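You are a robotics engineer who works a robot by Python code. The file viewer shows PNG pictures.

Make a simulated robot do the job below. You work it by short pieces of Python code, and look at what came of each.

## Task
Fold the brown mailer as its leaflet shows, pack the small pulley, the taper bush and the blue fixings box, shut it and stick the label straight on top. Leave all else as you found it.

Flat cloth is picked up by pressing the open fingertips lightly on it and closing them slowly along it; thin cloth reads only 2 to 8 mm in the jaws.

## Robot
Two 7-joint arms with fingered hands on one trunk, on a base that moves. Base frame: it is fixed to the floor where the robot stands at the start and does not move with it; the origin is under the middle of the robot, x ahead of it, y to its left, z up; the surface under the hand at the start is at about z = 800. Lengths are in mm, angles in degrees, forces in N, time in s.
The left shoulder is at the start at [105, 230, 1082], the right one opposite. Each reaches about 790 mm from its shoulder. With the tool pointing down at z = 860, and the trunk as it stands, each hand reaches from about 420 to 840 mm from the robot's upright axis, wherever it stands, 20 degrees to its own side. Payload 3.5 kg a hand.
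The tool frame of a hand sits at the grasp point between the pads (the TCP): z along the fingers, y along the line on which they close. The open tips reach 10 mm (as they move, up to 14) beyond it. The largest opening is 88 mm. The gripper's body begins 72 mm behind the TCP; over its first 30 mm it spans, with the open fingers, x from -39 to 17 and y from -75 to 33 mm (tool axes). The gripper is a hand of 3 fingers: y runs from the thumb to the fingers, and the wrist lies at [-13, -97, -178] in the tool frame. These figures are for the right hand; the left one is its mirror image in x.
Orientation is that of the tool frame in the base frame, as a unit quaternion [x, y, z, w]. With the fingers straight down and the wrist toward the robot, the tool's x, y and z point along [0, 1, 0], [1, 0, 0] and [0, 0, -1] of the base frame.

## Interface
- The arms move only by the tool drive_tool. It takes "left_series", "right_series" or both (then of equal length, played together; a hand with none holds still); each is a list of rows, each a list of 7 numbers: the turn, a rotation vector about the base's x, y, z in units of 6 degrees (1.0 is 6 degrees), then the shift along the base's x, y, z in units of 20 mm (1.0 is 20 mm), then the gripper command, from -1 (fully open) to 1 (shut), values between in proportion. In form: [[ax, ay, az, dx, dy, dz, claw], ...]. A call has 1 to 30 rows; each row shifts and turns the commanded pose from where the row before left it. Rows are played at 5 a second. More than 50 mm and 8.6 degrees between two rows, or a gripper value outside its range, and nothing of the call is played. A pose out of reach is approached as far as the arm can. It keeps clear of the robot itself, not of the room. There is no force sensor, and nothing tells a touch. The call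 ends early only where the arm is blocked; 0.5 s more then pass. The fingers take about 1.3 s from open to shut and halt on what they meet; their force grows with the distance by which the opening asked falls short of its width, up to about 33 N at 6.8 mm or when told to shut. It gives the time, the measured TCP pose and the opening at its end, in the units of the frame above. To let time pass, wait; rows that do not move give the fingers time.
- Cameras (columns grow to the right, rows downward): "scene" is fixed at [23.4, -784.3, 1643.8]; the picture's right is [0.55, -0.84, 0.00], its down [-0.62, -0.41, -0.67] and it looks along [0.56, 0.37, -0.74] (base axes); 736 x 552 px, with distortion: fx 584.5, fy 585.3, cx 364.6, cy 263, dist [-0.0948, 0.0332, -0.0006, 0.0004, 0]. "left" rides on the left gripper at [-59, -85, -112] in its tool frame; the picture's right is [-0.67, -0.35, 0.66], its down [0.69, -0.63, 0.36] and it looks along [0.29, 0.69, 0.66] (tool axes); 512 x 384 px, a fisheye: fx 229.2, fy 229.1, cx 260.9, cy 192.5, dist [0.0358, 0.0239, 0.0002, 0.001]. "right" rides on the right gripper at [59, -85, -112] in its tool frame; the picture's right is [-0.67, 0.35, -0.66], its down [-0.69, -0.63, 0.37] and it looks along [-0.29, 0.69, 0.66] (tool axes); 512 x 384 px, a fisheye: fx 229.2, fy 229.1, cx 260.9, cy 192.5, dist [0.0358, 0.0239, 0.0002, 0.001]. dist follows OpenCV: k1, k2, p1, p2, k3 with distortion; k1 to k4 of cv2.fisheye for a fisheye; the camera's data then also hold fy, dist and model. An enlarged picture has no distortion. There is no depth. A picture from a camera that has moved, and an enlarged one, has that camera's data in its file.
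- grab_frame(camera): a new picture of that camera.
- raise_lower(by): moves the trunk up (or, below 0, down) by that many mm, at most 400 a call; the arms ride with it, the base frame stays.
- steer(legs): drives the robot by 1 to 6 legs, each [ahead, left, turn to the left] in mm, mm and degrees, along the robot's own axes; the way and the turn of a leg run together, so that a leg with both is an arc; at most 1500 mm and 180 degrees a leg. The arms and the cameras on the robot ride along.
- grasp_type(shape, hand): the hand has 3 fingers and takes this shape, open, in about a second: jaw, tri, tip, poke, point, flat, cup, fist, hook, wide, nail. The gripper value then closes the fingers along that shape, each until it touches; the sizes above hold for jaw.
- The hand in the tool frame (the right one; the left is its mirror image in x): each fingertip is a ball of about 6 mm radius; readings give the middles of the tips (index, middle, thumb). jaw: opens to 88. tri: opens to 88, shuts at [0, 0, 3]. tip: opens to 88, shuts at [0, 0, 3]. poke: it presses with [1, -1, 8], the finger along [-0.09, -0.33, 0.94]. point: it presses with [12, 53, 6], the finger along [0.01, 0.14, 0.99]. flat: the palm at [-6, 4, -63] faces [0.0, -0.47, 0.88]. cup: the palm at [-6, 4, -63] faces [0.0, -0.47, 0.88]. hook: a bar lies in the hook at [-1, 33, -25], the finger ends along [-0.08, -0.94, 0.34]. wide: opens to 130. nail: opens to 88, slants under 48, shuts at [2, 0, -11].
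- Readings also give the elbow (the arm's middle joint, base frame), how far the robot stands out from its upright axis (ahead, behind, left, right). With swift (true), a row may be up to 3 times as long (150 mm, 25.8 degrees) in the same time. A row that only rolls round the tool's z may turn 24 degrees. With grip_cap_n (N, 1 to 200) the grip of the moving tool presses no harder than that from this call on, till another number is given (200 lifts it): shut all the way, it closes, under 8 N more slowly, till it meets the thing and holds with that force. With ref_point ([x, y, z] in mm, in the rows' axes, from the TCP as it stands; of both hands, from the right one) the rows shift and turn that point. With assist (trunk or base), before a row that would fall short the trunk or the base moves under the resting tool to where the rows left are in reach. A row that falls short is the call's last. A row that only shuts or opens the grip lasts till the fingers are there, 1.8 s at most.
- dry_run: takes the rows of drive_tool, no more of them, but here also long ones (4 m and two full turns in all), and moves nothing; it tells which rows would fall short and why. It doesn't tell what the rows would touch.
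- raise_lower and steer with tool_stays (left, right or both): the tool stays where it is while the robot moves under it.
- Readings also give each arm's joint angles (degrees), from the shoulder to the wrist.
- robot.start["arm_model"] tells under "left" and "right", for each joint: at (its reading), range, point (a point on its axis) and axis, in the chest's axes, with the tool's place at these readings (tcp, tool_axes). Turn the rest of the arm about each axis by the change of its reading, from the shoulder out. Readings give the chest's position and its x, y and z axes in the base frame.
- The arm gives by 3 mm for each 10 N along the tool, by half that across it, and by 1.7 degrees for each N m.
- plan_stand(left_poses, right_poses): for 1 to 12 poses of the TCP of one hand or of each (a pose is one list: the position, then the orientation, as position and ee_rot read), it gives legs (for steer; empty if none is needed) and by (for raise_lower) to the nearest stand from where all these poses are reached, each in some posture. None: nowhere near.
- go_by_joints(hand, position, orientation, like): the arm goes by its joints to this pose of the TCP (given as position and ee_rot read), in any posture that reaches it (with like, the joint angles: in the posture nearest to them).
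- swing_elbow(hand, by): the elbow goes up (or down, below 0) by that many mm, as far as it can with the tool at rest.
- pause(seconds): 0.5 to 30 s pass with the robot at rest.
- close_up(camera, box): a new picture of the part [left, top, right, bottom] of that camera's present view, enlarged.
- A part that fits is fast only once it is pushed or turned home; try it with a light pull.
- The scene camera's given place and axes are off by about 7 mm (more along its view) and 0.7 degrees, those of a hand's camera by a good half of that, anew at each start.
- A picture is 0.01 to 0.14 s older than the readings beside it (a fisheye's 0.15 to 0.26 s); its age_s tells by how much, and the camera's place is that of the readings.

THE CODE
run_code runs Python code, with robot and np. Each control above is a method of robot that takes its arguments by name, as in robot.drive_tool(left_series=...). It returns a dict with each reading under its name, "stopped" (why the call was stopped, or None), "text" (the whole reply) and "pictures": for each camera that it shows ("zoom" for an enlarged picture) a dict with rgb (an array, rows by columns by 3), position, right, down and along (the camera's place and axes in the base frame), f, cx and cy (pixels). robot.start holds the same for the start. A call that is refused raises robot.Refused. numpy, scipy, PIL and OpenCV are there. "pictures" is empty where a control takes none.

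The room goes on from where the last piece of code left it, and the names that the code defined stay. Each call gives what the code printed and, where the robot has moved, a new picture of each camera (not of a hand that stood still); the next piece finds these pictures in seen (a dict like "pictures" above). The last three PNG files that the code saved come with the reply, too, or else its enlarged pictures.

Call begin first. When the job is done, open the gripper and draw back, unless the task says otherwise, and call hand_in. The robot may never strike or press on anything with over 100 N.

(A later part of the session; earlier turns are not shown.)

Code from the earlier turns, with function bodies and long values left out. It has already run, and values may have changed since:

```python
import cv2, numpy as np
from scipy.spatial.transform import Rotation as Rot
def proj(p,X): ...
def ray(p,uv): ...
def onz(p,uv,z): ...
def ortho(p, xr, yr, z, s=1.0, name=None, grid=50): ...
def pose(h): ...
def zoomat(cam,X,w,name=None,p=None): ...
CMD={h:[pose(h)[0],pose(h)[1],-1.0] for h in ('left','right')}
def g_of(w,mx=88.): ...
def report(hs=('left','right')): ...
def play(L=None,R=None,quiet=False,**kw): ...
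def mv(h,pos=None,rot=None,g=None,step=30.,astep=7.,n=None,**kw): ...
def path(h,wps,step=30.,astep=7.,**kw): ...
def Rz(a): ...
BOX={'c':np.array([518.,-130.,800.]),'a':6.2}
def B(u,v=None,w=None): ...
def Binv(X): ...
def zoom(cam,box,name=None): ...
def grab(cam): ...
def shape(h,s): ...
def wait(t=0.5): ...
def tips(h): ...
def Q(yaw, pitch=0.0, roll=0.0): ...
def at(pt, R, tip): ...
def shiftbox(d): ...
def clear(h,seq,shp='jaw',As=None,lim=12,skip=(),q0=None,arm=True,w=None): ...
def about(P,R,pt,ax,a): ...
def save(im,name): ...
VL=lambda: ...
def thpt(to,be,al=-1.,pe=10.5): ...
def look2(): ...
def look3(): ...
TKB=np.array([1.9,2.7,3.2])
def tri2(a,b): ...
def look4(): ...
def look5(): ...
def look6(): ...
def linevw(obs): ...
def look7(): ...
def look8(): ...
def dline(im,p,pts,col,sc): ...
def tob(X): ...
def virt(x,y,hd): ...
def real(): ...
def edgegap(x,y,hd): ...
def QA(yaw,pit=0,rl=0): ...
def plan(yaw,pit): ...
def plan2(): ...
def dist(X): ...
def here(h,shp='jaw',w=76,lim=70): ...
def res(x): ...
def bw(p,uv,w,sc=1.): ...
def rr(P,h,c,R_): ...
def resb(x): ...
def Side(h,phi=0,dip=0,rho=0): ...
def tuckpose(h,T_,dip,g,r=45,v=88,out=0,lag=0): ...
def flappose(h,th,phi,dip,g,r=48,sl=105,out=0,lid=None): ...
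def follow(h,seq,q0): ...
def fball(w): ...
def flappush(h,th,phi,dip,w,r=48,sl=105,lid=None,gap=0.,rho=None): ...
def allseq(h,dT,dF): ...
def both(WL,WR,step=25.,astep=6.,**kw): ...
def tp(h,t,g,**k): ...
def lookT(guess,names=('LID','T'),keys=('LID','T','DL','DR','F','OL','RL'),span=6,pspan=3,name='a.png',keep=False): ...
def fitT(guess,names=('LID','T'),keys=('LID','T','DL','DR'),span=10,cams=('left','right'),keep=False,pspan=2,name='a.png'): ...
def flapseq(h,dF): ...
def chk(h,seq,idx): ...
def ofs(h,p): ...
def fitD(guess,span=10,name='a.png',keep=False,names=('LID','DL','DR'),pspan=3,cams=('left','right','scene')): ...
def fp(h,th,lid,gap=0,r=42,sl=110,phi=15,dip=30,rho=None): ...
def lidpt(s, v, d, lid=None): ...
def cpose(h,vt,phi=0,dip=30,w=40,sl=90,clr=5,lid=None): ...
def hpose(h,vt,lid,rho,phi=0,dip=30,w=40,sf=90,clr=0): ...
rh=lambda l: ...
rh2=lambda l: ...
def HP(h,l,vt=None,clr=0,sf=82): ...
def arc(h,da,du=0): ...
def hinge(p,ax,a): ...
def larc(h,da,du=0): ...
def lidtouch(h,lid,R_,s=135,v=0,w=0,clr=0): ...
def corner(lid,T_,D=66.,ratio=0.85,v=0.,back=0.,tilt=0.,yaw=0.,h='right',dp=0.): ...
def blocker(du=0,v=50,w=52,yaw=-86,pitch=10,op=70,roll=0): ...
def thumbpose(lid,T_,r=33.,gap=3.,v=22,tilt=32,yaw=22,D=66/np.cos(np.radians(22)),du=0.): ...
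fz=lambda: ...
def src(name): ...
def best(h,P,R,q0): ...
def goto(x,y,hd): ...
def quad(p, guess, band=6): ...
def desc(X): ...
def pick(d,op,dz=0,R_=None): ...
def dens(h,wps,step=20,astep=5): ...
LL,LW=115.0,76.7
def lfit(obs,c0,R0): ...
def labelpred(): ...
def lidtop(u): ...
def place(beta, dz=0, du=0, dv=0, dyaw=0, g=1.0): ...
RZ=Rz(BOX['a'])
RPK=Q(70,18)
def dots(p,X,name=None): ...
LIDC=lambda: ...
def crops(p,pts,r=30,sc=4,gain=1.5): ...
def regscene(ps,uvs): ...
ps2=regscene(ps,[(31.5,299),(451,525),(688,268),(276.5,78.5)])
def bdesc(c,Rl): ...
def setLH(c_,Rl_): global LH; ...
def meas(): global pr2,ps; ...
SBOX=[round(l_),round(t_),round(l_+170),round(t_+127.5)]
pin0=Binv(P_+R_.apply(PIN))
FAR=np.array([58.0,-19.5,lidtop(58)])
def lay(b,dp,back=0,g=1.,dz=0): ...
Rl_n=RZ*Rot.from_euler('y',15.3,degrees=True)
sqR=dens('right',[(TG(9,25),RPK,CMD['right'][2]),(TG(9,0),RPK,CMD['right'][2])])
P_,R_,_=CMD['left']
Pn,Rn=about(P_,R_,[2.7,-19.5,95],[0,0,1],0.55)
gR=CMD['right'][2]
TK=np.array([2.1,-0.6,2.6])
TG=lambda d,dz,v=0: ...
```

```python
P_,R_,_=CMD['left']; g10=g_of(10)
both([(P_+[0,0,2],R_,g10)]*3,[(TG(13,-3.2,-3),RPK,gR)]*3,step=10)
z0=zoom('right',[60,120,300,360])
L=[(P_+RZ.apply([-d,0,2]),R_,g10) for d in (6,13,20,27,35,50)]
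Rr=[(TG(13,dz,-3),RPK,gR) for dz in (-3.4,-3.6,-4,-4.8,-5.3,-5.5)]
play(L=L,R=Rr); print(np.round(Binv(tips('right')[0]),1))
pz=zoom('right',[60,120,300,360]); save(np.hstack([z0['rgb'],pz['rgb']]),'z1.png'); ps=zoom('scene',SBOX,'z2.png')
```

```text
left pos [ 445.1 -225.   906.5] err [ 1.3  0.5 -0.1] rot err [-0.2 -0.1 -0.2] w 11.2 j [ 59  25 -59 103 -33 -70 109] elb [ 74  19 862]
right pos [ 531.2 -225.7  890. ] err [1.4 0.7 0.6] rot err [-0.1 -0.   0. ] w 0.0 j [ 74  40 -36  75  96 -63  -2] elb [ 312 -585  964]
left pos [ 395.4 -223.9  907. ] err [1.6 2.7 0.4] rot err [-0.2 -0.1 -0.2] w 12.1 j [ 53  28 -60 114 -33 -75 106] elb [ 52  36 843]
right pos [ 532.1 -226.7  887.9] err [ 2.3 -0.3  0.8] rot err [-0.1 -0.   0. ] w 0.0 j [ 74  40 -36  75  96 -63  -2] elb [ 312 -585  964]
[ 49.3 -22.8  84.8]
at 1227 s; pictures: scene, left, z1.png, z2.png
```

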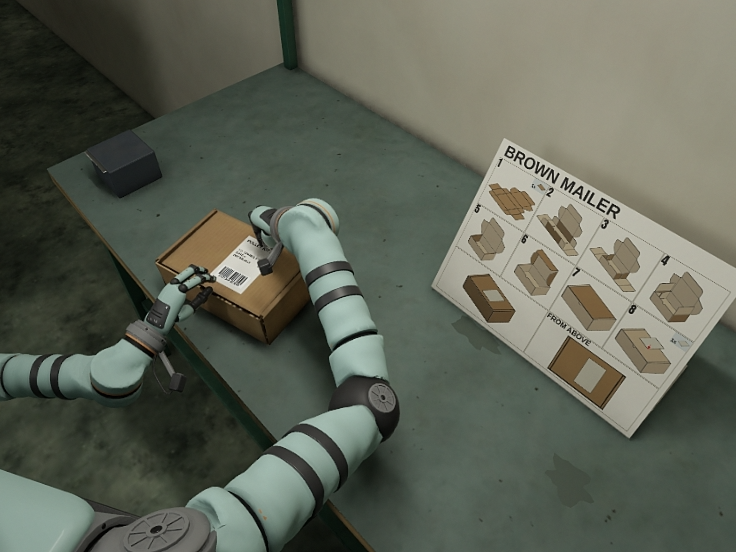

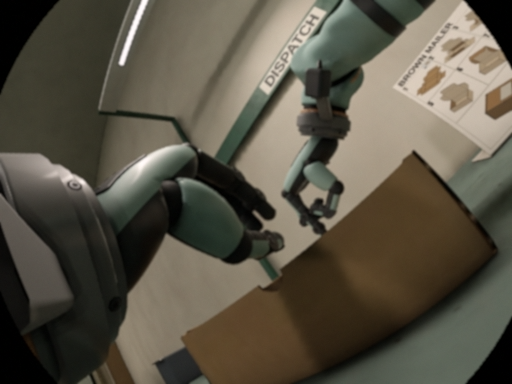

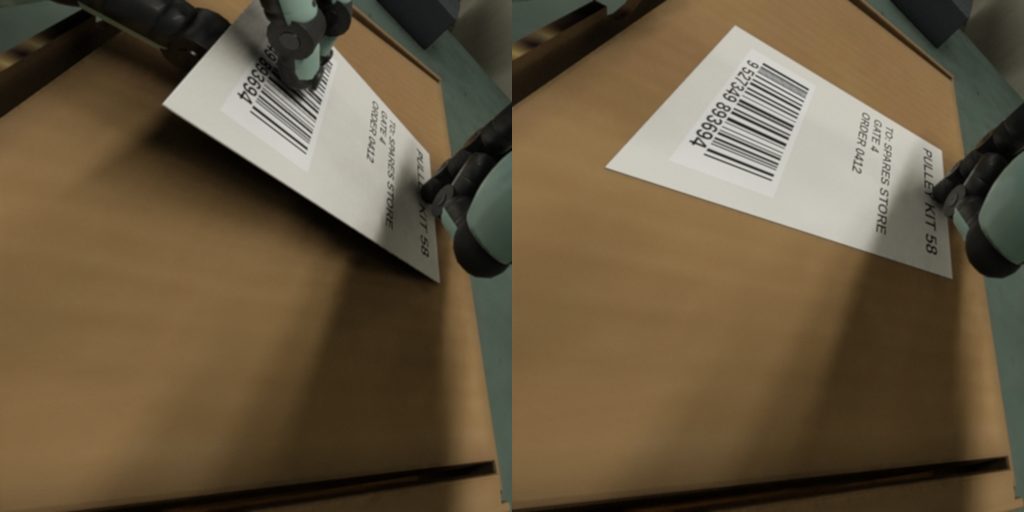

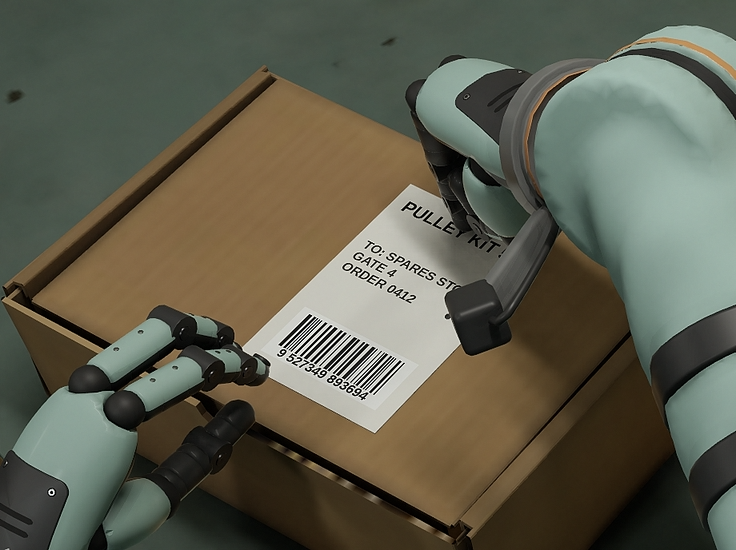

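```python
P_,R_,g_=CMD['left']
both([(P_+RZ.apply([-10,0,8]),R_,g10),(P_+RZ.apply([-30,40,70]),R_,g10)],[(TG(13,15,-3),RPK,gR),(B(np.array([95,-110,170.])),RPK,gR)],step=12)
def lmeas(name='a.png'):
    ps=zoom('scene',SBOX); p2=dict(ps); p2.update({k:ps2[k] for k in ('position','right','down','along')})
    X=B(np.array([(u,v,lidtop(u)+.3) for u,v in ((-57,18.8),(-57,-57.8),(58,-57.8),(58,18.8))]))
    pr=zoomat('right',B(0,-10,80),230); ims=[]
    for p in (p2,pr):
        q=quad(p,proj(p,X),band=9); q=quad(p,q,band=4); n=RZ.apply(lidpt(0,0,0)-lidpt(0,0,1)); o=B(lidpt(0,0,-1.6))
        Xs=np.array([np.array(p['position'])+ray(p,t)[0]*((o-np.array(p['position']))@n)/(ray(p,t)[0]@n) for t in q]); desc(Binv(Xs)); ims.append(dots(p,Xs)[:512])
    save(np.hstack(ims),name); return p2,pr
p2,pr=lmeas()
```

```text
left pos [ 364.8 -184.5  977.9] err [1.8 2.7 1.3] rot err [-0.2 -0.2 -0.3] w 12.1 j [ 54  36 -52 129 -18 -79  97] elb [ 42  72 870]
right pos [ 580.7 -311.9  971.8] err [3.  0.1 1.4] rot err [-0.1 -0.   0. ] w 0.0 j [ 80  48 -30  65 112 -76 -10] elb [ 321 -611 1014]
centre [  1.7 -19.7  79. ] near mid [-55.4 -19.6  77.5] len 114.1 wid 75.9 yaw -0.03 -0.2 slope 1.5 roll 0.0
centre [  2.7 -21.6  79. ] near mid [-54.5 -21.2  77.5] len 114.6 wid 76.9 yaw -0.37 -0.7 slope 1.5 roll 0.0
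at 1230 s; pictures: scene, right, left, a.png
```

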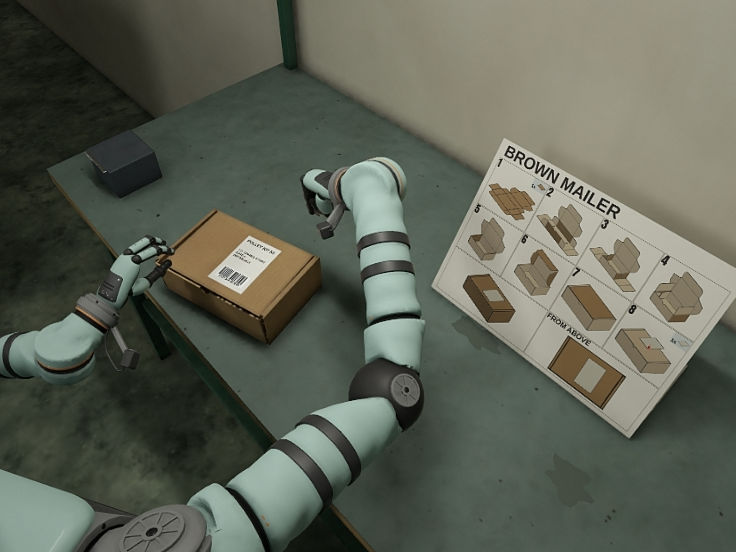

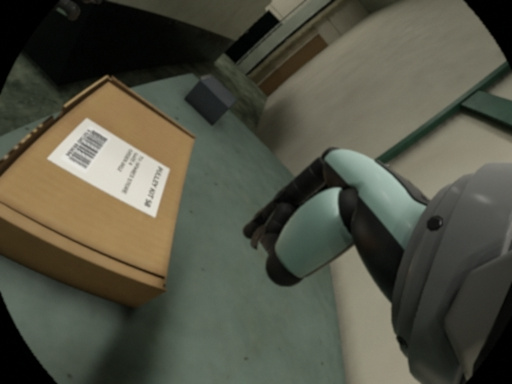

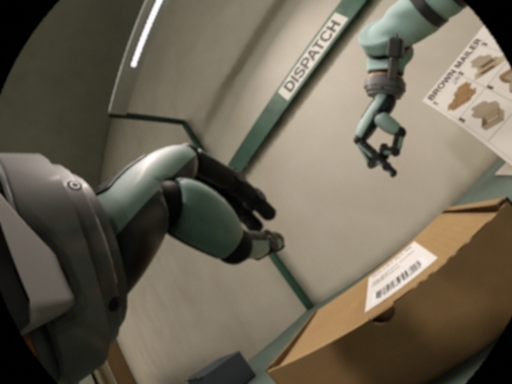

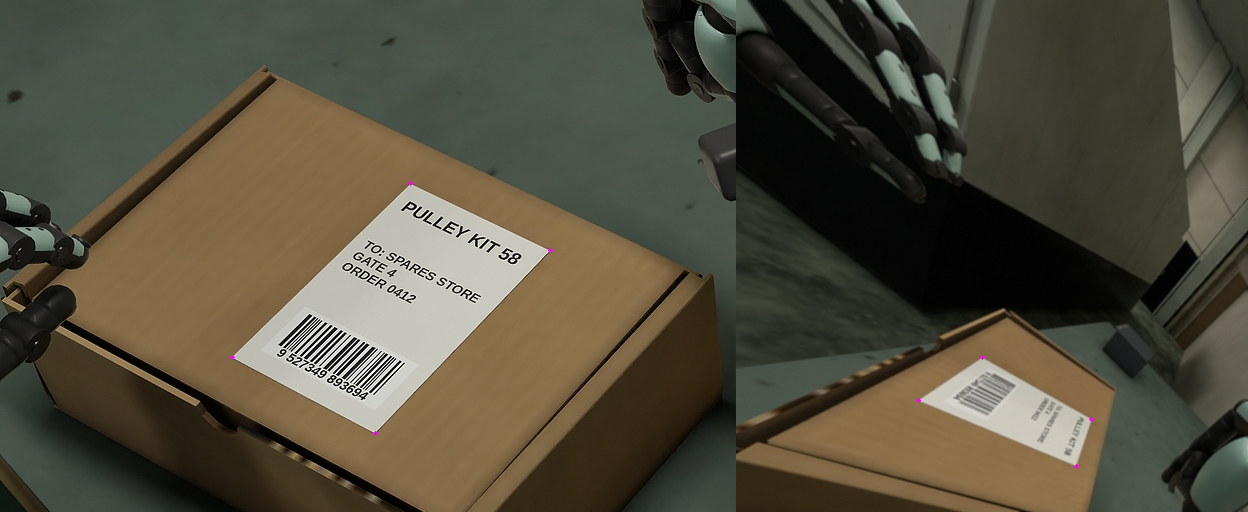

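```python
path('left',[(B(np.array([-110,200,215.])),Q(0,50),-1.)],step=25)
PT=lambda u,v,dz: (at(np.array([u,v,lidtop(u)+6.3+dz]),RPK,TK)+[-1.2,-1.2,0],RPK,gR)
pts=[(1.5,-19.7),(-42,-19.7),(-44,6),(1.5,7),(46,6),(46,-19.7),(46,-45),(1.5,-46),(-44,-45)]
sq=dens('right',[PT(u,v,0) for u,v in pts]); chk('right',sq,[0,-1]); clear('right',sq[8:],'poke',lim=20)
path('right',[PT(*pts[0],30)],step=20)
for u,v in pts:
    path('right',[PT(u,v,10)],step=20,quiet=True)
    play(R=[PT(u,v,d) for d in (4,1,-1.5,-3.5,-5,-5,-5)],quiet=True)
    print((u,v),np.round(Binv(tips('right')[0]),1),'depth',round(Binv(tips('right')[0])[2]-lidtop(u)-6.3,1),'err',np.round(pose('right')[0]-CMD['right'][0],1))
    play(R=[PT(u,v,d) for d in (0,10)],quiet=True)
path('right',[PT(*pts[-1],40),(B(np.array([95,-110,170.])),RPK,gR)],step=20)
p2,pr=lmeas()
```

```text
left pos [ 366.    -6.7 1014. ] err [-0.3 -0.3 -1.4] rot err [-0.1 -0.2  0.1] w 82.9 j [ 56  75 -35 130  23 -58  92] elb [ -52  186 1015]
right 0.5 41 [[79, 48, -30, 65, 112, -76, -10], [64, 50, -37, 103, 86, -61, 17]] [[321, -610, 1013], [292, -649, 949]] min elbow z 947
right 22 rows; ik err 0.5 q [ 64  50 -38 103  86 -61  18] | indextip/LID 0.2@0, index/LID 14.3@0, thumb/LID 18.4@21, thumbtip/LID 19.4@21
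right pos [ 485.  -224.1  919.1] err [1.9 1.7 1.1] rot err [-0.2 -0.1  0. ] w 0.0 j [ 73  45 -37  89  92 -65  12] elb [ 309 -607  972]
(1.5, -19.7) [  1.7 -20.6  82.1] depth -2.8 err [1.4 0.3 2.2]
(-42, -19.7) [-39.6 -20.6  81.6] depth -2.1 err [3.6 0.3 2.9]
(-44, 6) [-42.2   6.4  82.2] depth -1.5 err [2.5 1.3 2.5]
(1.5, 7) [ 1.5  7.5 83.3] depth -1.7 err [1.3 0.2 3.3]
(46, 6) [45.3  4.1 83.7] depth -2.4 err [0.7 0.1 2.4]
(46, -19.7) [ 47.2 -18.7  83.9] depth -2.2 err [1.9 0.7 2. ]
(46, -45) [ 46.9 -45.4  85.2] depth -0.9 err [2.6 1.4 3.2]
(1.5, -46) [  4.5 -46.   82.5] depth -2.4 err [4.1 0.7 2.9]
(-44, -45) [-42.4 -46.6  83. ] depth -0.7 err [ 2.4 -1.1  3.6]
right pos [ 581.5 -312.1  972.6] err [ 3.8 -0.1  2.2] rot err [-0.3 -0.   0.1] w 0.0 j [ 80  49 -31  65 113 -76 -10] elb [ 321 -614 1016]
centre [  1.6 -19.6  79. ] near mid [-55.4 -19.6  77.5] len 114.1 wid 75.9 yaw -0.04 -0.16 slope 1.5 roll 0.0
centre [  2.6 -22.1  79. ] near mid [-54.4 -21.9  77.5] len 114.0 wid 76.5 yaw -0.13 -0.62 slope 1.5 roll 0.0
at 1268 s; pictures: scene, left, a.png
```

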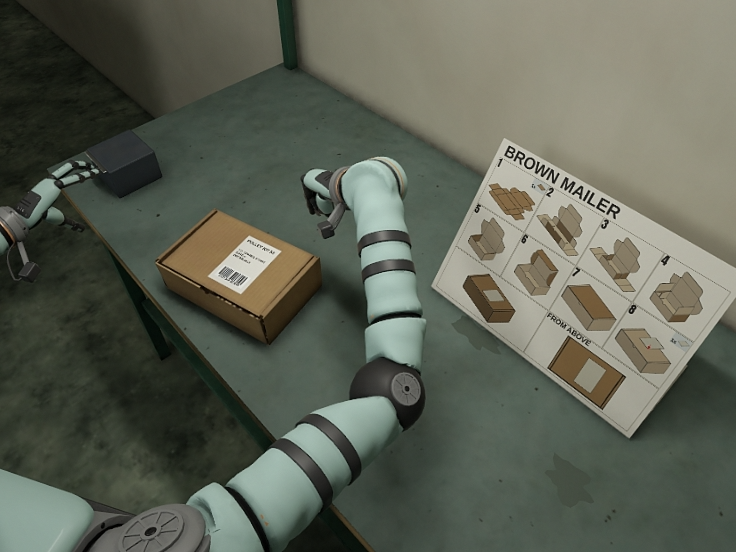

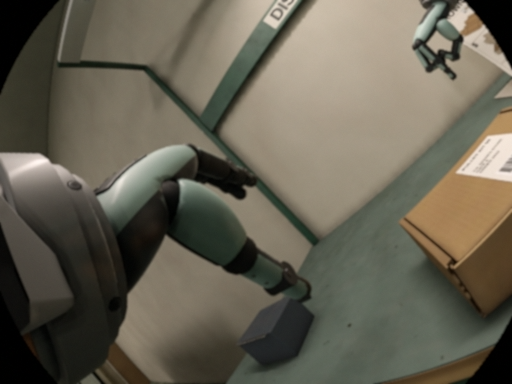

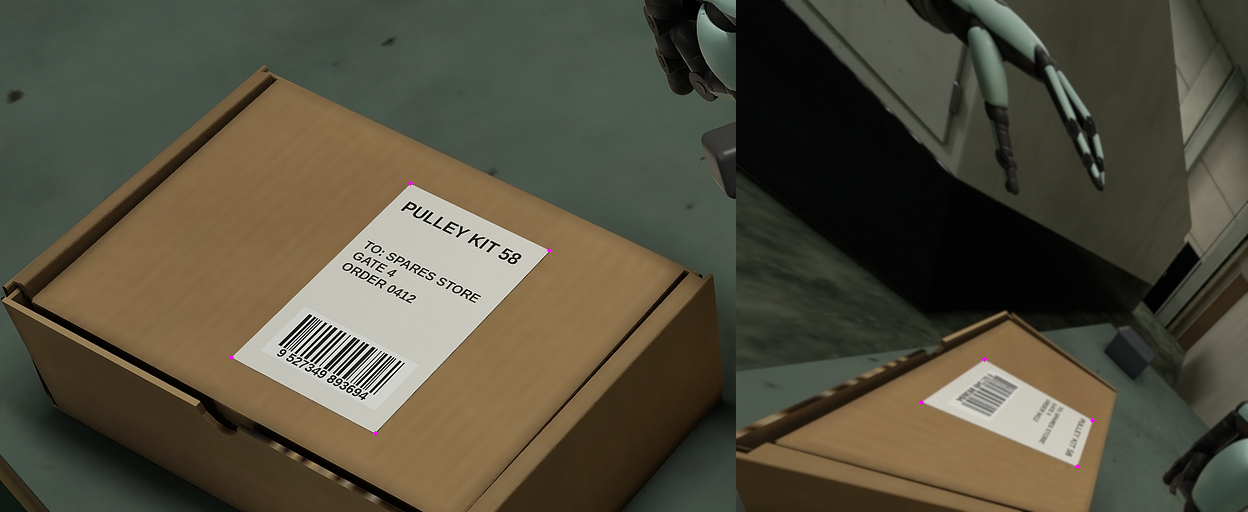

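```python
path('right',[PT(1.5,-19.7,30),PT(1.5,-19.7,10)],step=20,quiet=True)
play(R=[PT(1.5,-19.7,d) for d in (4,1,-1.5,-3.5,-5,-6.5,-7.5,-7.5,-7.5,-7.5,-7.5,-7.5)],quiet=True)
print('depth',round(Binv(tips('right')[0])[2]-lidtop(1.5)-6.3,1),'err',np.round(pose('right')[0]-CMD['right'][0],1))
play(R=[PT(1.5,-19.7,d) for d in (-5,-2.8,-2.8)]+[PT(1.5+d,-19.7,-2.8) for d in (1.5,3,4.5,6,6)],quiet=True)
print(np.round(Binv(tips('right')[0]),1),'err',np.round(pose('right')[0]-CMD['right'][0],1))
path('right',[PT(7.5,-19.7,10),PT(7.5,-19.7,40),(B(np.array([95,-110,170.])),RPK,gR)],step=15)
ps_old=p2['rgb'].copy()
p2,pr=lmeas()
g0=cv2.cvtColor(ps_old,cv2.COLOR_RGB2GRAY).astype(np.float32); g1=cv2.cvtColor(p2['rgb'],cv2.COLOR_RGB2GRAY).astype(np.float32)
for nm,(x,y) in (('label',(335,350)),('box left',(30,300)),('box back',(265,80)),('box right',(690,285))):
    t=g0[y-22:y+22,x-22:x+22]; s_=g1[max(y-40,0):y+40,max(x-40,0):x+40]; m=cv2.matchTemplate(s_,t,cv2.TM_CCOEFF_NORMED); k=np.unravel_index(m.argmax(),m.shape); print(nm,'shift px',k[1]+max(x-40,0)-(x-22),k[0]+max(y-40,0)-(y-22),round(float(m.max()),2))
```

```text
depth -2.8 err [2.5 0.9 4.6]
[ 10.  -20.5  84.7] err [2.9 0.2 2.2]
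right pos [ 582.6 -310.9  972. ] err [4.9 1.1 1.6] rot err [-0.2 -0.   0.1] w 0.0 j [ 81  48 -31  64 113 -76 -10] elb [ 319 -611 1020]
centre [  1.7 -19.6  79. ] near mid [-55.4 -19.6  77.5] len 114.1 wid 75.9 yaw -0.04 -0.14 slope 1.5 roll 0.0
centre [  0.6 -21.4  78.9] near mid [-56.  -21.1  77.5] len 113.3 wid 76.0 yaw -0.31 -0.62 slope 1.5 roll 0.0
label shift px 0 0 1.0
box left shift px 0 0 1.0
box back shift px 0 0 1.0
box right shift px 0 0 0.99
at 1278 s; pictures: scene, a.png
```

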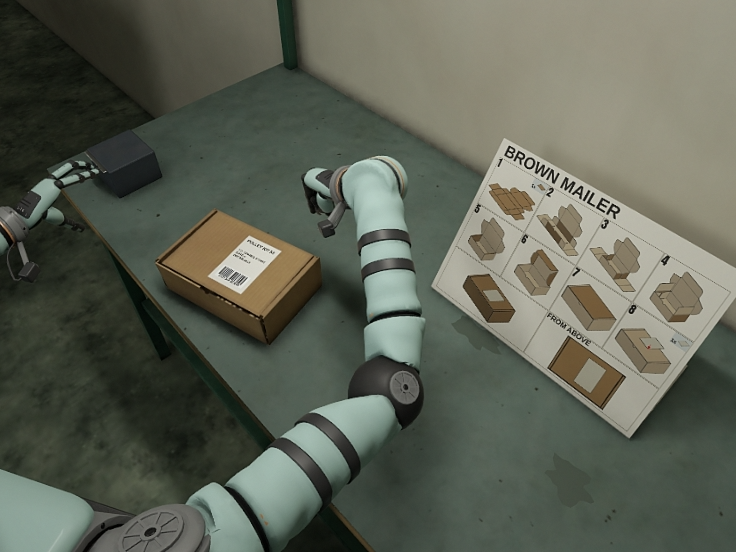

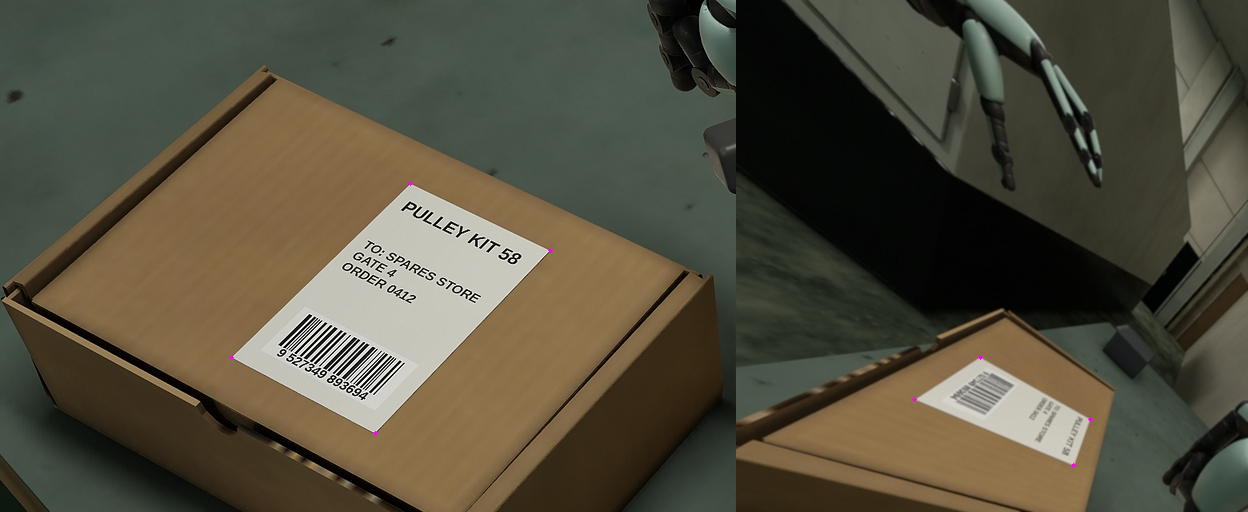

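```python
path('right',[PT(-5,-19.7,30),PT(-5,-19.7,10)],step=20,quiet=True)
play(R=[PT(-5,-19.7,d) for d in (4,0,-3,-5.5,-5.5)]+[PT(-5+d,-19.7,-5.5) for d in (2,4,6,8,10,10)],quiet=True)
print(np.round(Binv(tips('right')[0]),1),'err',np.round(pose('right')[0]-CMD['right'][0],1))
path('right',[PT(5,-19.7,10),PT(5,-19.7,40),(B(np.array([95,-110,170.])),RPK,gR)],step=15)
ps_=zoom('scene',SBOX,'a.png'); g1=cv2.cvtColor(ps_['rgb'],cv2.COLOR_RGB2GRAY).astype(np.float32)
def shifts(g0,g1,R=22,S=60):
    for nm,(x,y) in (('label',(335,350)),('label top',(430,215)),('box left',(30,300)),('box back',(265,80)),('notch',(215,415))):
        t=g0[y-R:y+R,x-R:x+R]; s_=g1[max(y-S,0):y+S,max(x-S,0):x+S]; m=cv2.matchTemplate(s_,t,cv2.TM_CCOEFF_NORMED); k=np.unravel_index(m.argmax(),m.shape); print(nm,'shift px',k[1]+max(x-S,0)-(x-R),k[0]+max(y-S,0)-(y-R),round(float(m.max()),2))
shifts(g0,g1)
```

```text
[  7.3 -18.1  83.4] err [2.9 1.1 3.7]
right pos [ 579.5 -311.8  970.4] err [1.8 0.2 0. ] rot err [-0.2 -0.   0.1] w 0.0 j [ 80  49 -31  66 113 -76 -10] elb [ 321 -616 1017]
label shift px 0 0 1.0
label top shift px 0 0 1.0
box left shift px 0 0 1.0
box back shift px 0 0 1.0
notch shift px 0 0 1.0
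at 1285 s; pictures: scene, right, a.png
```

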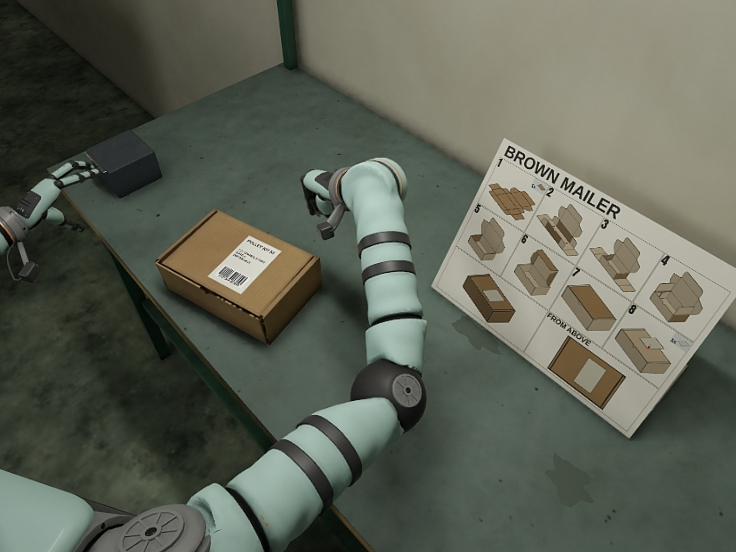

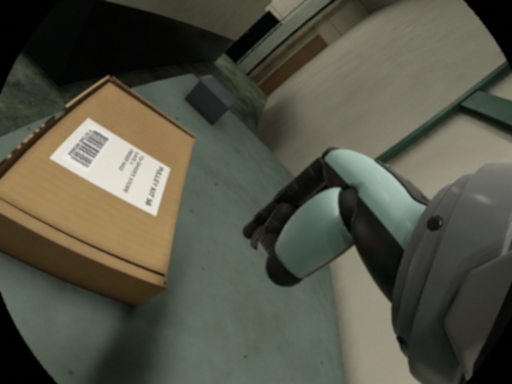

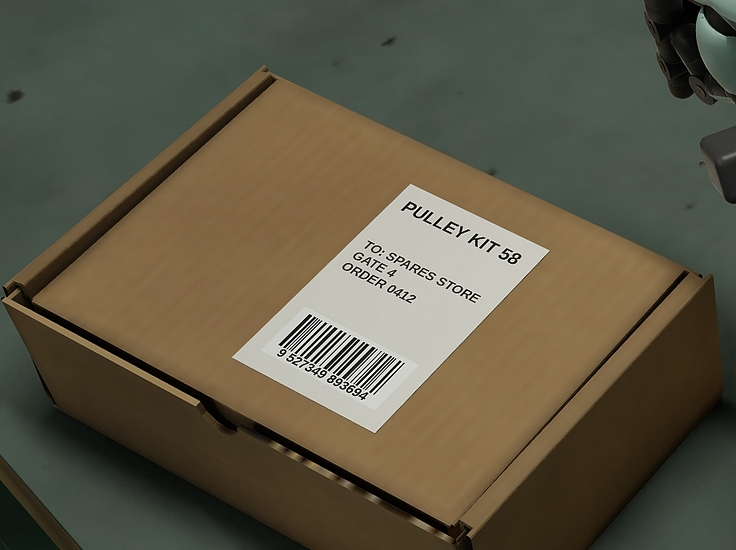

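```python
wp=[]
for i,v in enumerate((-19.7,-4,11)):
    us=(-48,50) if i%2==0 else (50,-48)
    wp+=[PT(us[0],v,-5.5),PT(us[1],v,-5.5)]
wp+=[PT(50,-35,-5.5),PT(-48,-35,-5.5),PT(-48,-50,-5.5),PT(50,-50,-5.5)]
path('right',[PT(-48,-19.7,30),PT(-48,-19.7,8)],step=20,quiet=True)
play(R=[PT(-48,-19.7,d) for d in (3,-1,-4,-5.5)],quiet=True)
path('right',wp,step=7)
path('right',[PT(50,-50,10),PT(50,-50,40),(B(np.array([95,-110,170.])),RPK,gR)],step=15)
ps_=zoom('scene',SBOX,'a.png'); g1=cv2.cvtColor(ps_['rgb'],cv2.COLOR_RGB2GRAY).astype(np.float32); shifts(g0,g1)
```

```text
right pos [ 533.9 -255.5  886.7] err [ 1.7 -0.4  3. ] rot err [-0.2 -0.2  0.1] w 0.0 j [ 72  45 -37  77 100 -62  -5] elb [ 310 -609  970]
right pos [ 580.4 -313.1  972.4] err [ 2.7 -1.1  2. ] rot err [-0.2 -0.2  0.1] w 0.0 j [ 80  49 -32  65 114 -75 -10] elb [ 322 -615 1020]
label shift px 0 0 1.0
label top shift px 0 0 0.98
box left shift px 0 0 1.0
box back shift px 0 0 1.0
notch shift px 0 0 0.99
at 1312 s; pictures: scene, a.png
```

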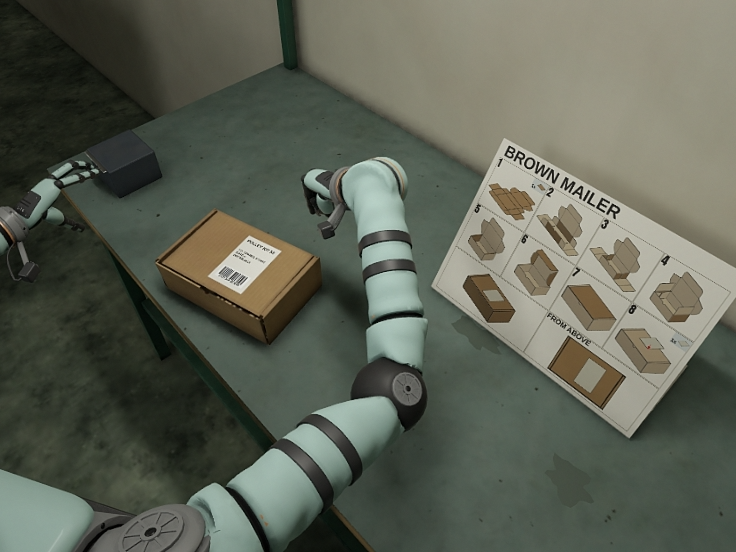

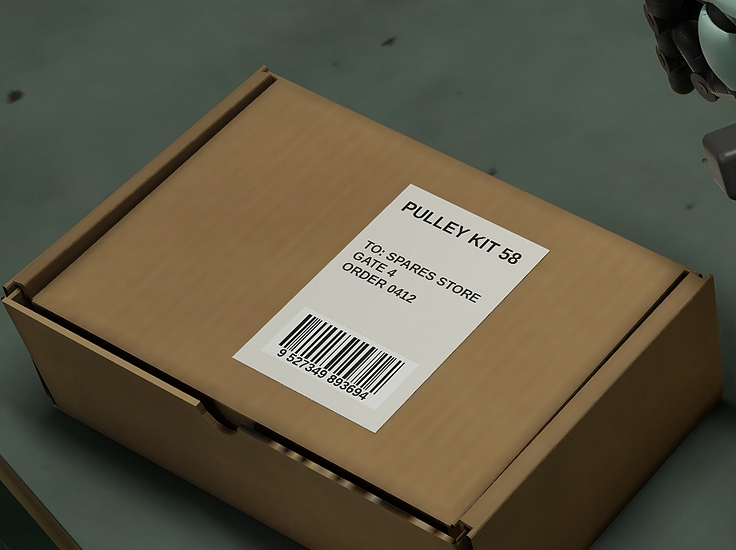

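```python
s0=robot.start['pictures']['scene']; s1=grab('scene')
save(np.hstack([s0['rgb'],s1['rgb']]),'a.png')
G0=cv2.cvtColor(s0['rgb'],cv2.COLOR_RGB2GRAY).astype(np.float32); G1=cv2.cvtColor(s1['rgb'],cv2.COLOR_RGB2GRAY).astype(np.float32)
for nm,(x,y) in (('dispenser right foot',(158,172)),('dispenser front foot',(122,194)),('leaflet top',(520,155)),('leaflet low',(625,420))):
    R,S=10,20; t=G0[y-R:y+R,x-R:x+R]; s_=G1[y-S:y+S,x-S:x+S]; m=cv2.matchTemplate(s_,t,cv2.TM_CCOEFF_NORMED); k=np.unravel_index(m.argmax(),m.shape); print(nm,'shift px',k[1]-(S-R),k[0]-(S-R),round(float(m.max()),2))
ortho(s0,(250,950),(-600,450),801,0.9,'b.png')
```

```text
dispenser right foot shift px 0 0 1.0
dispenser front foot shift px 0 0 0.99
leaflet top shift px 0 0 1.0
leaflet low shift px 0 0 0.99
at 1312 s; pictures: a.png, b.png
```

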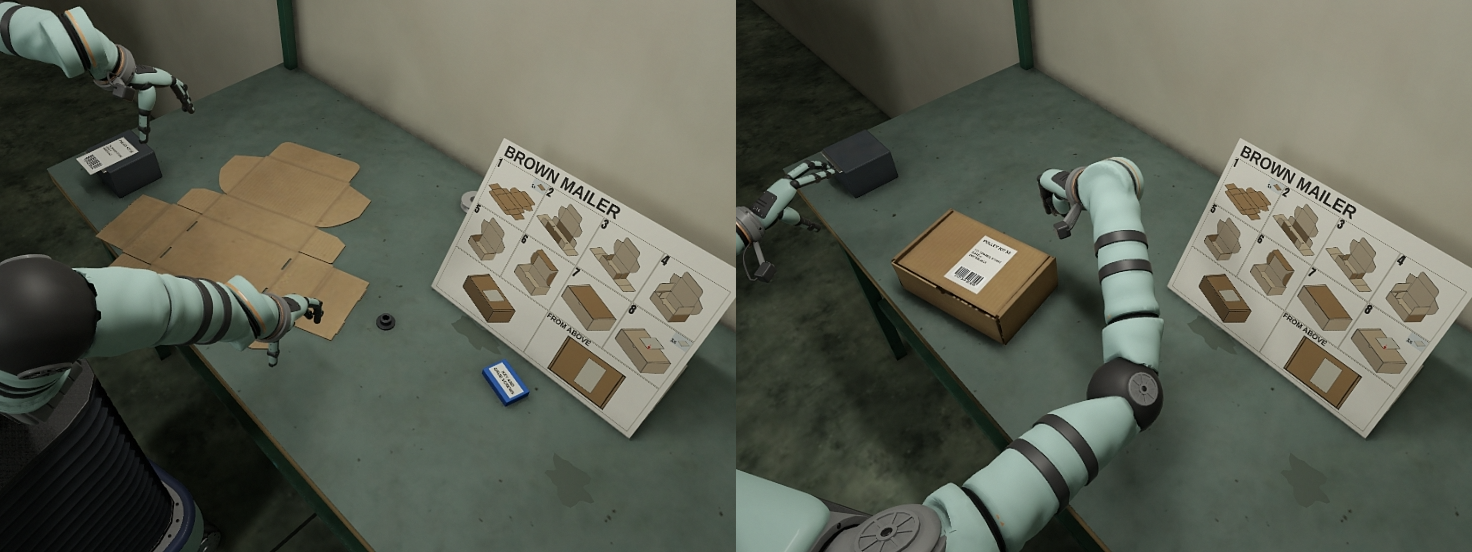

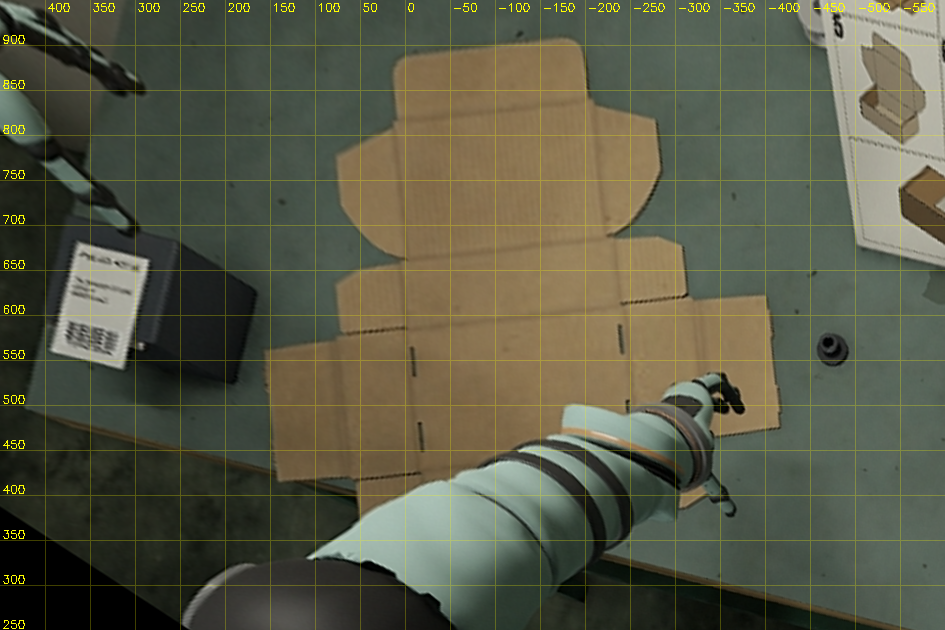

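```python
RL2=Q(-5,46); TL_=lambda u,w=48:(at(np.array([u,0,w]),RL2,[0,6,3.]),RL2,1.)
wpL=[(B(np.array([-135,60,170.])),RL2,1.),TL_(-125,90),TL_(-105),TL_(-89)]
sq=dens('left',wpL); chk('left',sq+[TL_(-35)],[0,-2,-1]); clear('left',sq,lim=25)
path('left',wpL[:3],step=20); path('left',[TL_(-90)],step=5); path('left',[TL_(-35)],step=4)
path('left',[TL_(-60),TL_(-85,130),(B(np.array([-100,180,220.])),Q(0,45),-1.)],step=20)
shiftbox([52,0,0])
A=fitT({},names=('LID',),keys=('LID','OL','RL','OR','RR','F'),span=1,cams=('scene','right'),pspan=12,keep=True); RZ=Rz(BOX['a']); print(BOX)
```

```text
left 0.5 7 [[57, 74, -36, 129, 24, -58, 91], [58, 37, -63, 117, -2, -76, 99], [64, 34, -63, 105, -2, -68, 99]] [[-47, 188, 1013], [55, 72, 880], [83, 58, 896]] min elbow z 875
left 19 rows; ik err 0.5 q [ 58  37 -63 117  -2 -76  99] | middle/F 1.0@18, middletip/F 1.8@18, indextip/F 5.4@18, thumbtip/F 6.1@18, middle/T 7.9@18, middletip/T 8.7@18, index/F 10.0@18, middle/LID 10.8@18, indextip/T 11.6@18, thumbtip/T 12.3@18, middletip/LID 14.0@18, index/T 16.8@18, index/LID 21.9@18, indextip/LID 23.3@18, thumb/F 24.0@18
left pos [ 368.7 -206.3  846.8] err [-0.5 -0.5  0.6] rot err [-0.1  0.  -0. ] w 0.2 j [ 56  37 -62 122  -3 -78  99] elb [ 43  77 872]
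left pos [ 383.1 -204.9  845.7] err [-1.   0.6 -0.5] rot err [-0.2 -0.1 -0.1] w 0.2 j [ 57  37 -62 119  -3 -76  98] elb [ 51  70 879]
left pos [ 439.6 -202.7  846.3] err [0.5 1.6 0.1] rot err [-0.2 -0.1 -0.1] w 0.2 j [ 64  35 -62 106  -2 -68  99] elb [ 82  61 898]
left pos [ 378.   -22.8 1020.8] err [1.3 3.4 0.4] rot err [-0.3 -0.2  0.1] w 80.5 j [ 66  73 -40 128  35 -63  89] elb [ -27  182 1028]
view fit: shift [ 1.9 -1.4 -0.2] turn -1.7 {'LID': 92.4} score 1020
{'c': array([ 534.38, -204.33,  800.4 ]), 'a': np.float64(-0.5007440161022896)}
at 1325 s; pictures: scene, left, a.png
```

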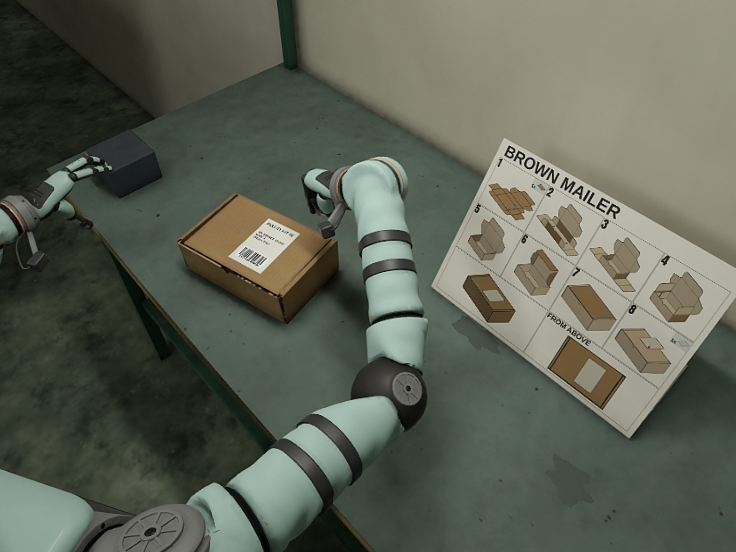

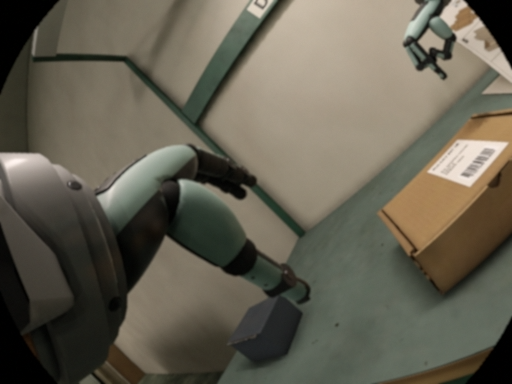

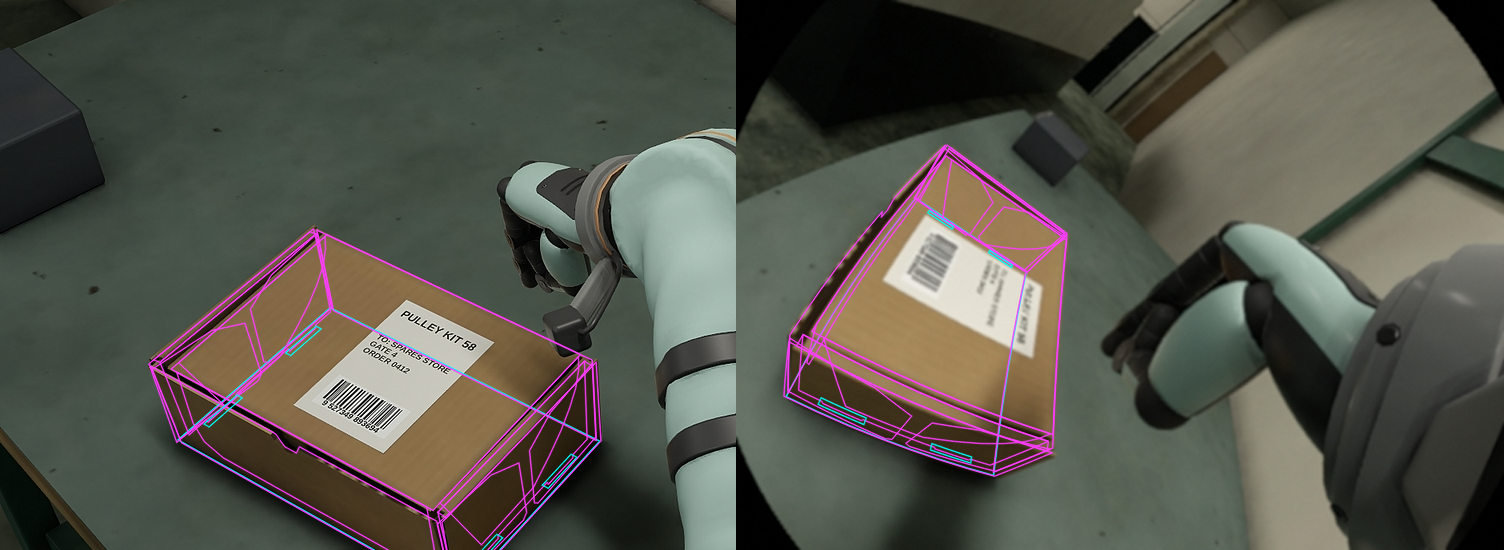

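```python
RR2=Q(75,38); TR_=lambda v,w=42:(at(np.array([2.,v,w]),RR2,TK),RR2,gR)
wpR=[TR_(-165,150),TR_(-155,70),TR_(-145),TR_(-131)]
sq=dens('right',wpR); chk('right',sq+[TR_(-75)],[0,-2,-1]); clear('right',sq,'poke',lim=25)
path('right',wpR[:3],step=15); path('right',[TR_(-131)],step=5); path('right',[TR_(-75)],step=4)
path('right',[TR_(-100),TR_(-120,150),(B(np.array([0,-150,215.])),Q(65,18),gR)],step=20)
shiftbox([0,54,0])
A=fitT({},names=('LID','F'),keys=('LID','OL','RL','OR','RR','F'),span=2,cams=('scene','right'),pspan=12,keep=True); RZ=Rz(BOX['a']); print(BOX)
```

```text
right 0.4 40 [[80, 49, -32, 66, 114, -74, -11], [48, 42, -14, 77, 119, -57, -43], [53, 37, -19, 75, 113, -53, -41]] [[322, -614, 1016], [251, -658, 883], [265, -623, 884]] min elbow z 883
right 14 rows; ik err 0.4 q [ 48  42 -14  77 119 -57 -43] | indextip/OR -1.5@13, middle/OR -1.3@13, middle/RR -1.3@13, indextip/KR -0.4@13, index/OR 2.0@13, indextip/FR 2.7@13, index/FR 3.5@13, index/KR 3.7@13, middle/IR 4.5@13, indextip/IR 4.9@13, index/RR 6.6@13, middle/KR 8.3@13, index/IR 8.4@13, indextip/DR 9.3@13, middle/LID 11.0@13, middle/DR 11.0@13, index/DR 13.5@13, indextip/RR 17.0@13, middle/FR 17.3@13, middletip/OR 17.8@13, middletip/KR 18.8@13, index/LID 18.9@13, middletip/RR 19.9@13, middletip/FR 20.9@13, thumbtip/FR 22.2@13, thumbtip/OR 22.5@13, indextip/LID 23.3@13, thumbtip/RR 24.0@13, middletip/IR 24.2@13, thumb/FR 25.0@13
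right pos [ 540.3 -352.9  845.8] err [ 3.5 -1.9  1. ] rot err [-0.3 -0.  -0.2] w 0.0 j [ 48  44 -14  78 121 -58 -43] elb [ 248 -668  888]
right pos [ 540.1 -337.   845.7] err [ 3.1 -0.   0.9] rot err [-0.1 -0.  -0.3] w 0.0 j [ 49  43 -15  78 119 -56 -42] elb [ 252 -659  884]
right pos [ 540.3 -279.4  845.5] err [2.8 1.6 0.7] rot err [-0.3 -0.1 -0.4] w 0.0 j [ 54  38 -19  76 112 -52 -39] elb [ 265 -623  884]
right pos [ 538.4 -353.7 1016.8] err [5.3 0.6 1.4] rot err [-0.2 -0.1  0.1] w 0.0 j [ 77  63 -32  86 112 -72   8] elb [ 301 -685 1040]
view fit: shift [-1.1  6.3 -0.7] turn -0.01 {'LID': 92.4, 'F': 89.7} score 1093
{'c': array([ 533.8 , -143.98,  800.4 ]), 'a': np.float64(-0.5069721338004901)}
at 1339 s; pictures: scene, right, a.png
```

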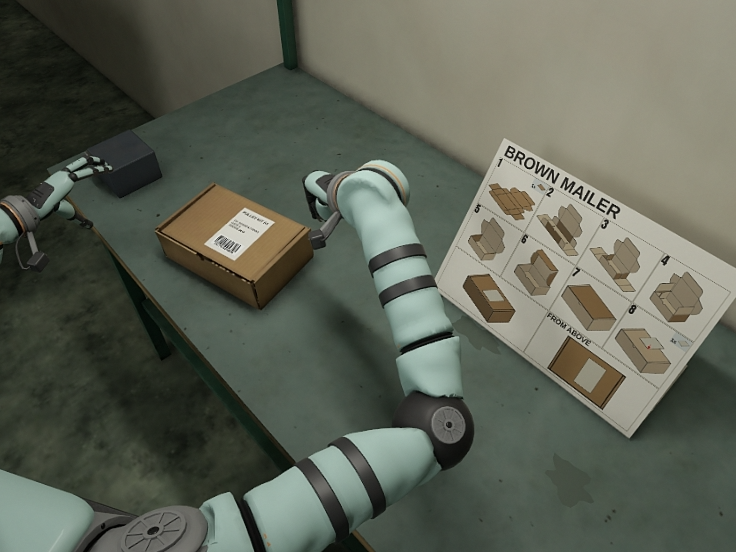

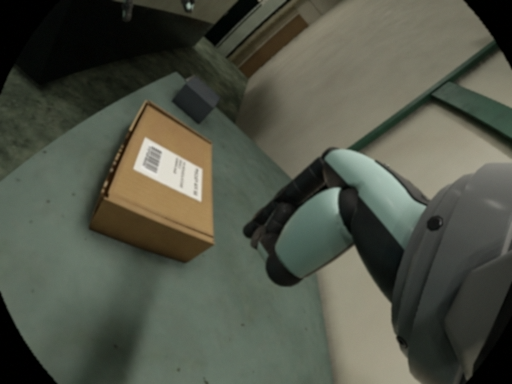

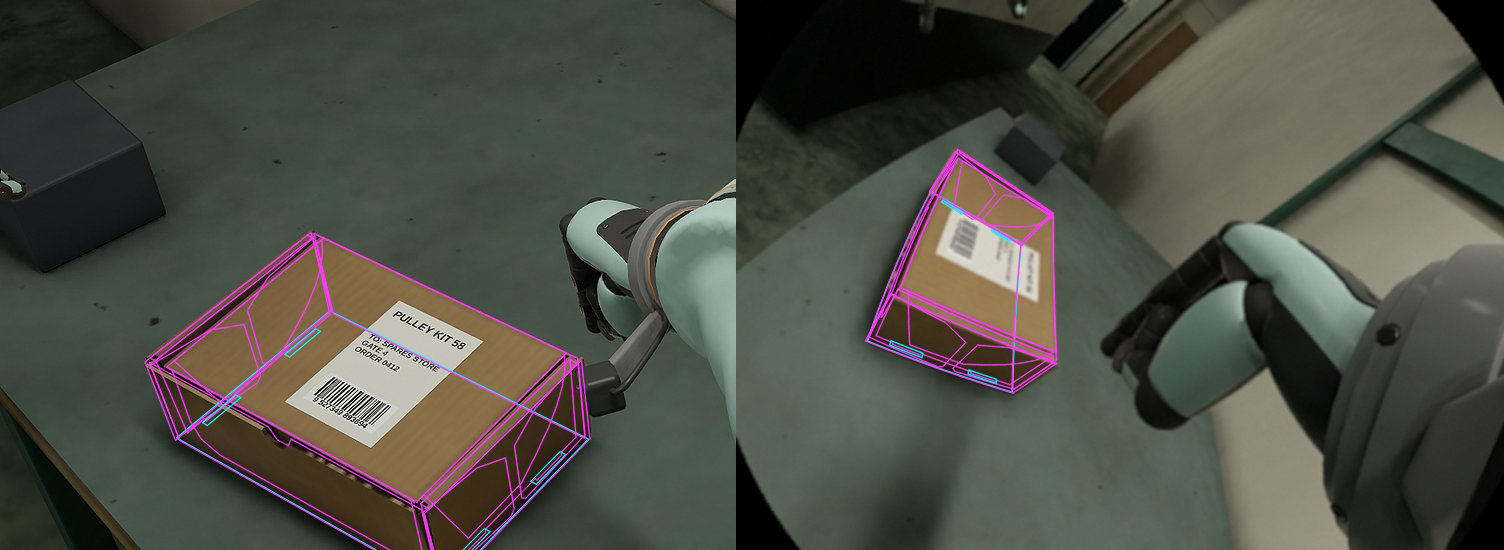

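```python
cr=CMD['right']; cl=CMD['left']
mv('right',cr[0]+[-110,-50,40]); shape('right','jaw')
mv('left',cl[0]+[0,30,40],g=-1.)
wait(10)
pf=zoomat('scene',B(0,0,50),190,'z1.png')
X=B(np.array([(u,v,lidtop(u)+.3) for u,v in ((-56,18.5),(-56,-57.8),(59,-57.8),(59,18.5))]))
q=quad(pf,proj(pf,X),band=9); q=quad(pf,q,band=4); desc(Binv(np.array([np.ravel(onz(pf,t,x[2])) for t,x in zip(q,X)])))
zoomat('right',B(0,0,50),170,'z2.png'); zoomat('left',B(0,0,50),170,'z3.png'); report()
```

```text
right pos [ 427.7 -402.9 1060.2] err [4.6 1.4 4.8] rot err [-0.3 -0.4  0.2] w 0.0 j [ 68  84 -23 112 120 -69  20] elb [ 243 -768 1081]
left pos [ 377.4    5.7 1060.6] err [0.7 1.9 0.2] rot err [-0.4 -0.  -0.1] w 80.5 j [ 69  80 -37 125  43 -57  83] elb [ -42  189 1064]
centre [  0.5 -20.3  79.1] near mid [-56.7 -20.3  77.7] len 114.3 wid 75.9 yaw 0.02 -0.25 slope 1.4 roll 0.0
left pos [ 376.8    6.1 1062.5] err [0.1 2.3 2.1] rot err [-0.3 -0.2  0.1] w 80.5 j [ 69  80 -37 125  43 -57  83] elb [ -43  188 1065]
right pos [ 428.  -402.9 1060.2] err [4.9 1.4 4.8] rot err [-0.  -0.3  0.2] w 86.7 j [ 68  84 -23 112 120 -69  20] elb [ 243 -768 1081]
at 1357 s; pictures: scene, right, left, z1.png, z2.png, z3.png
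```

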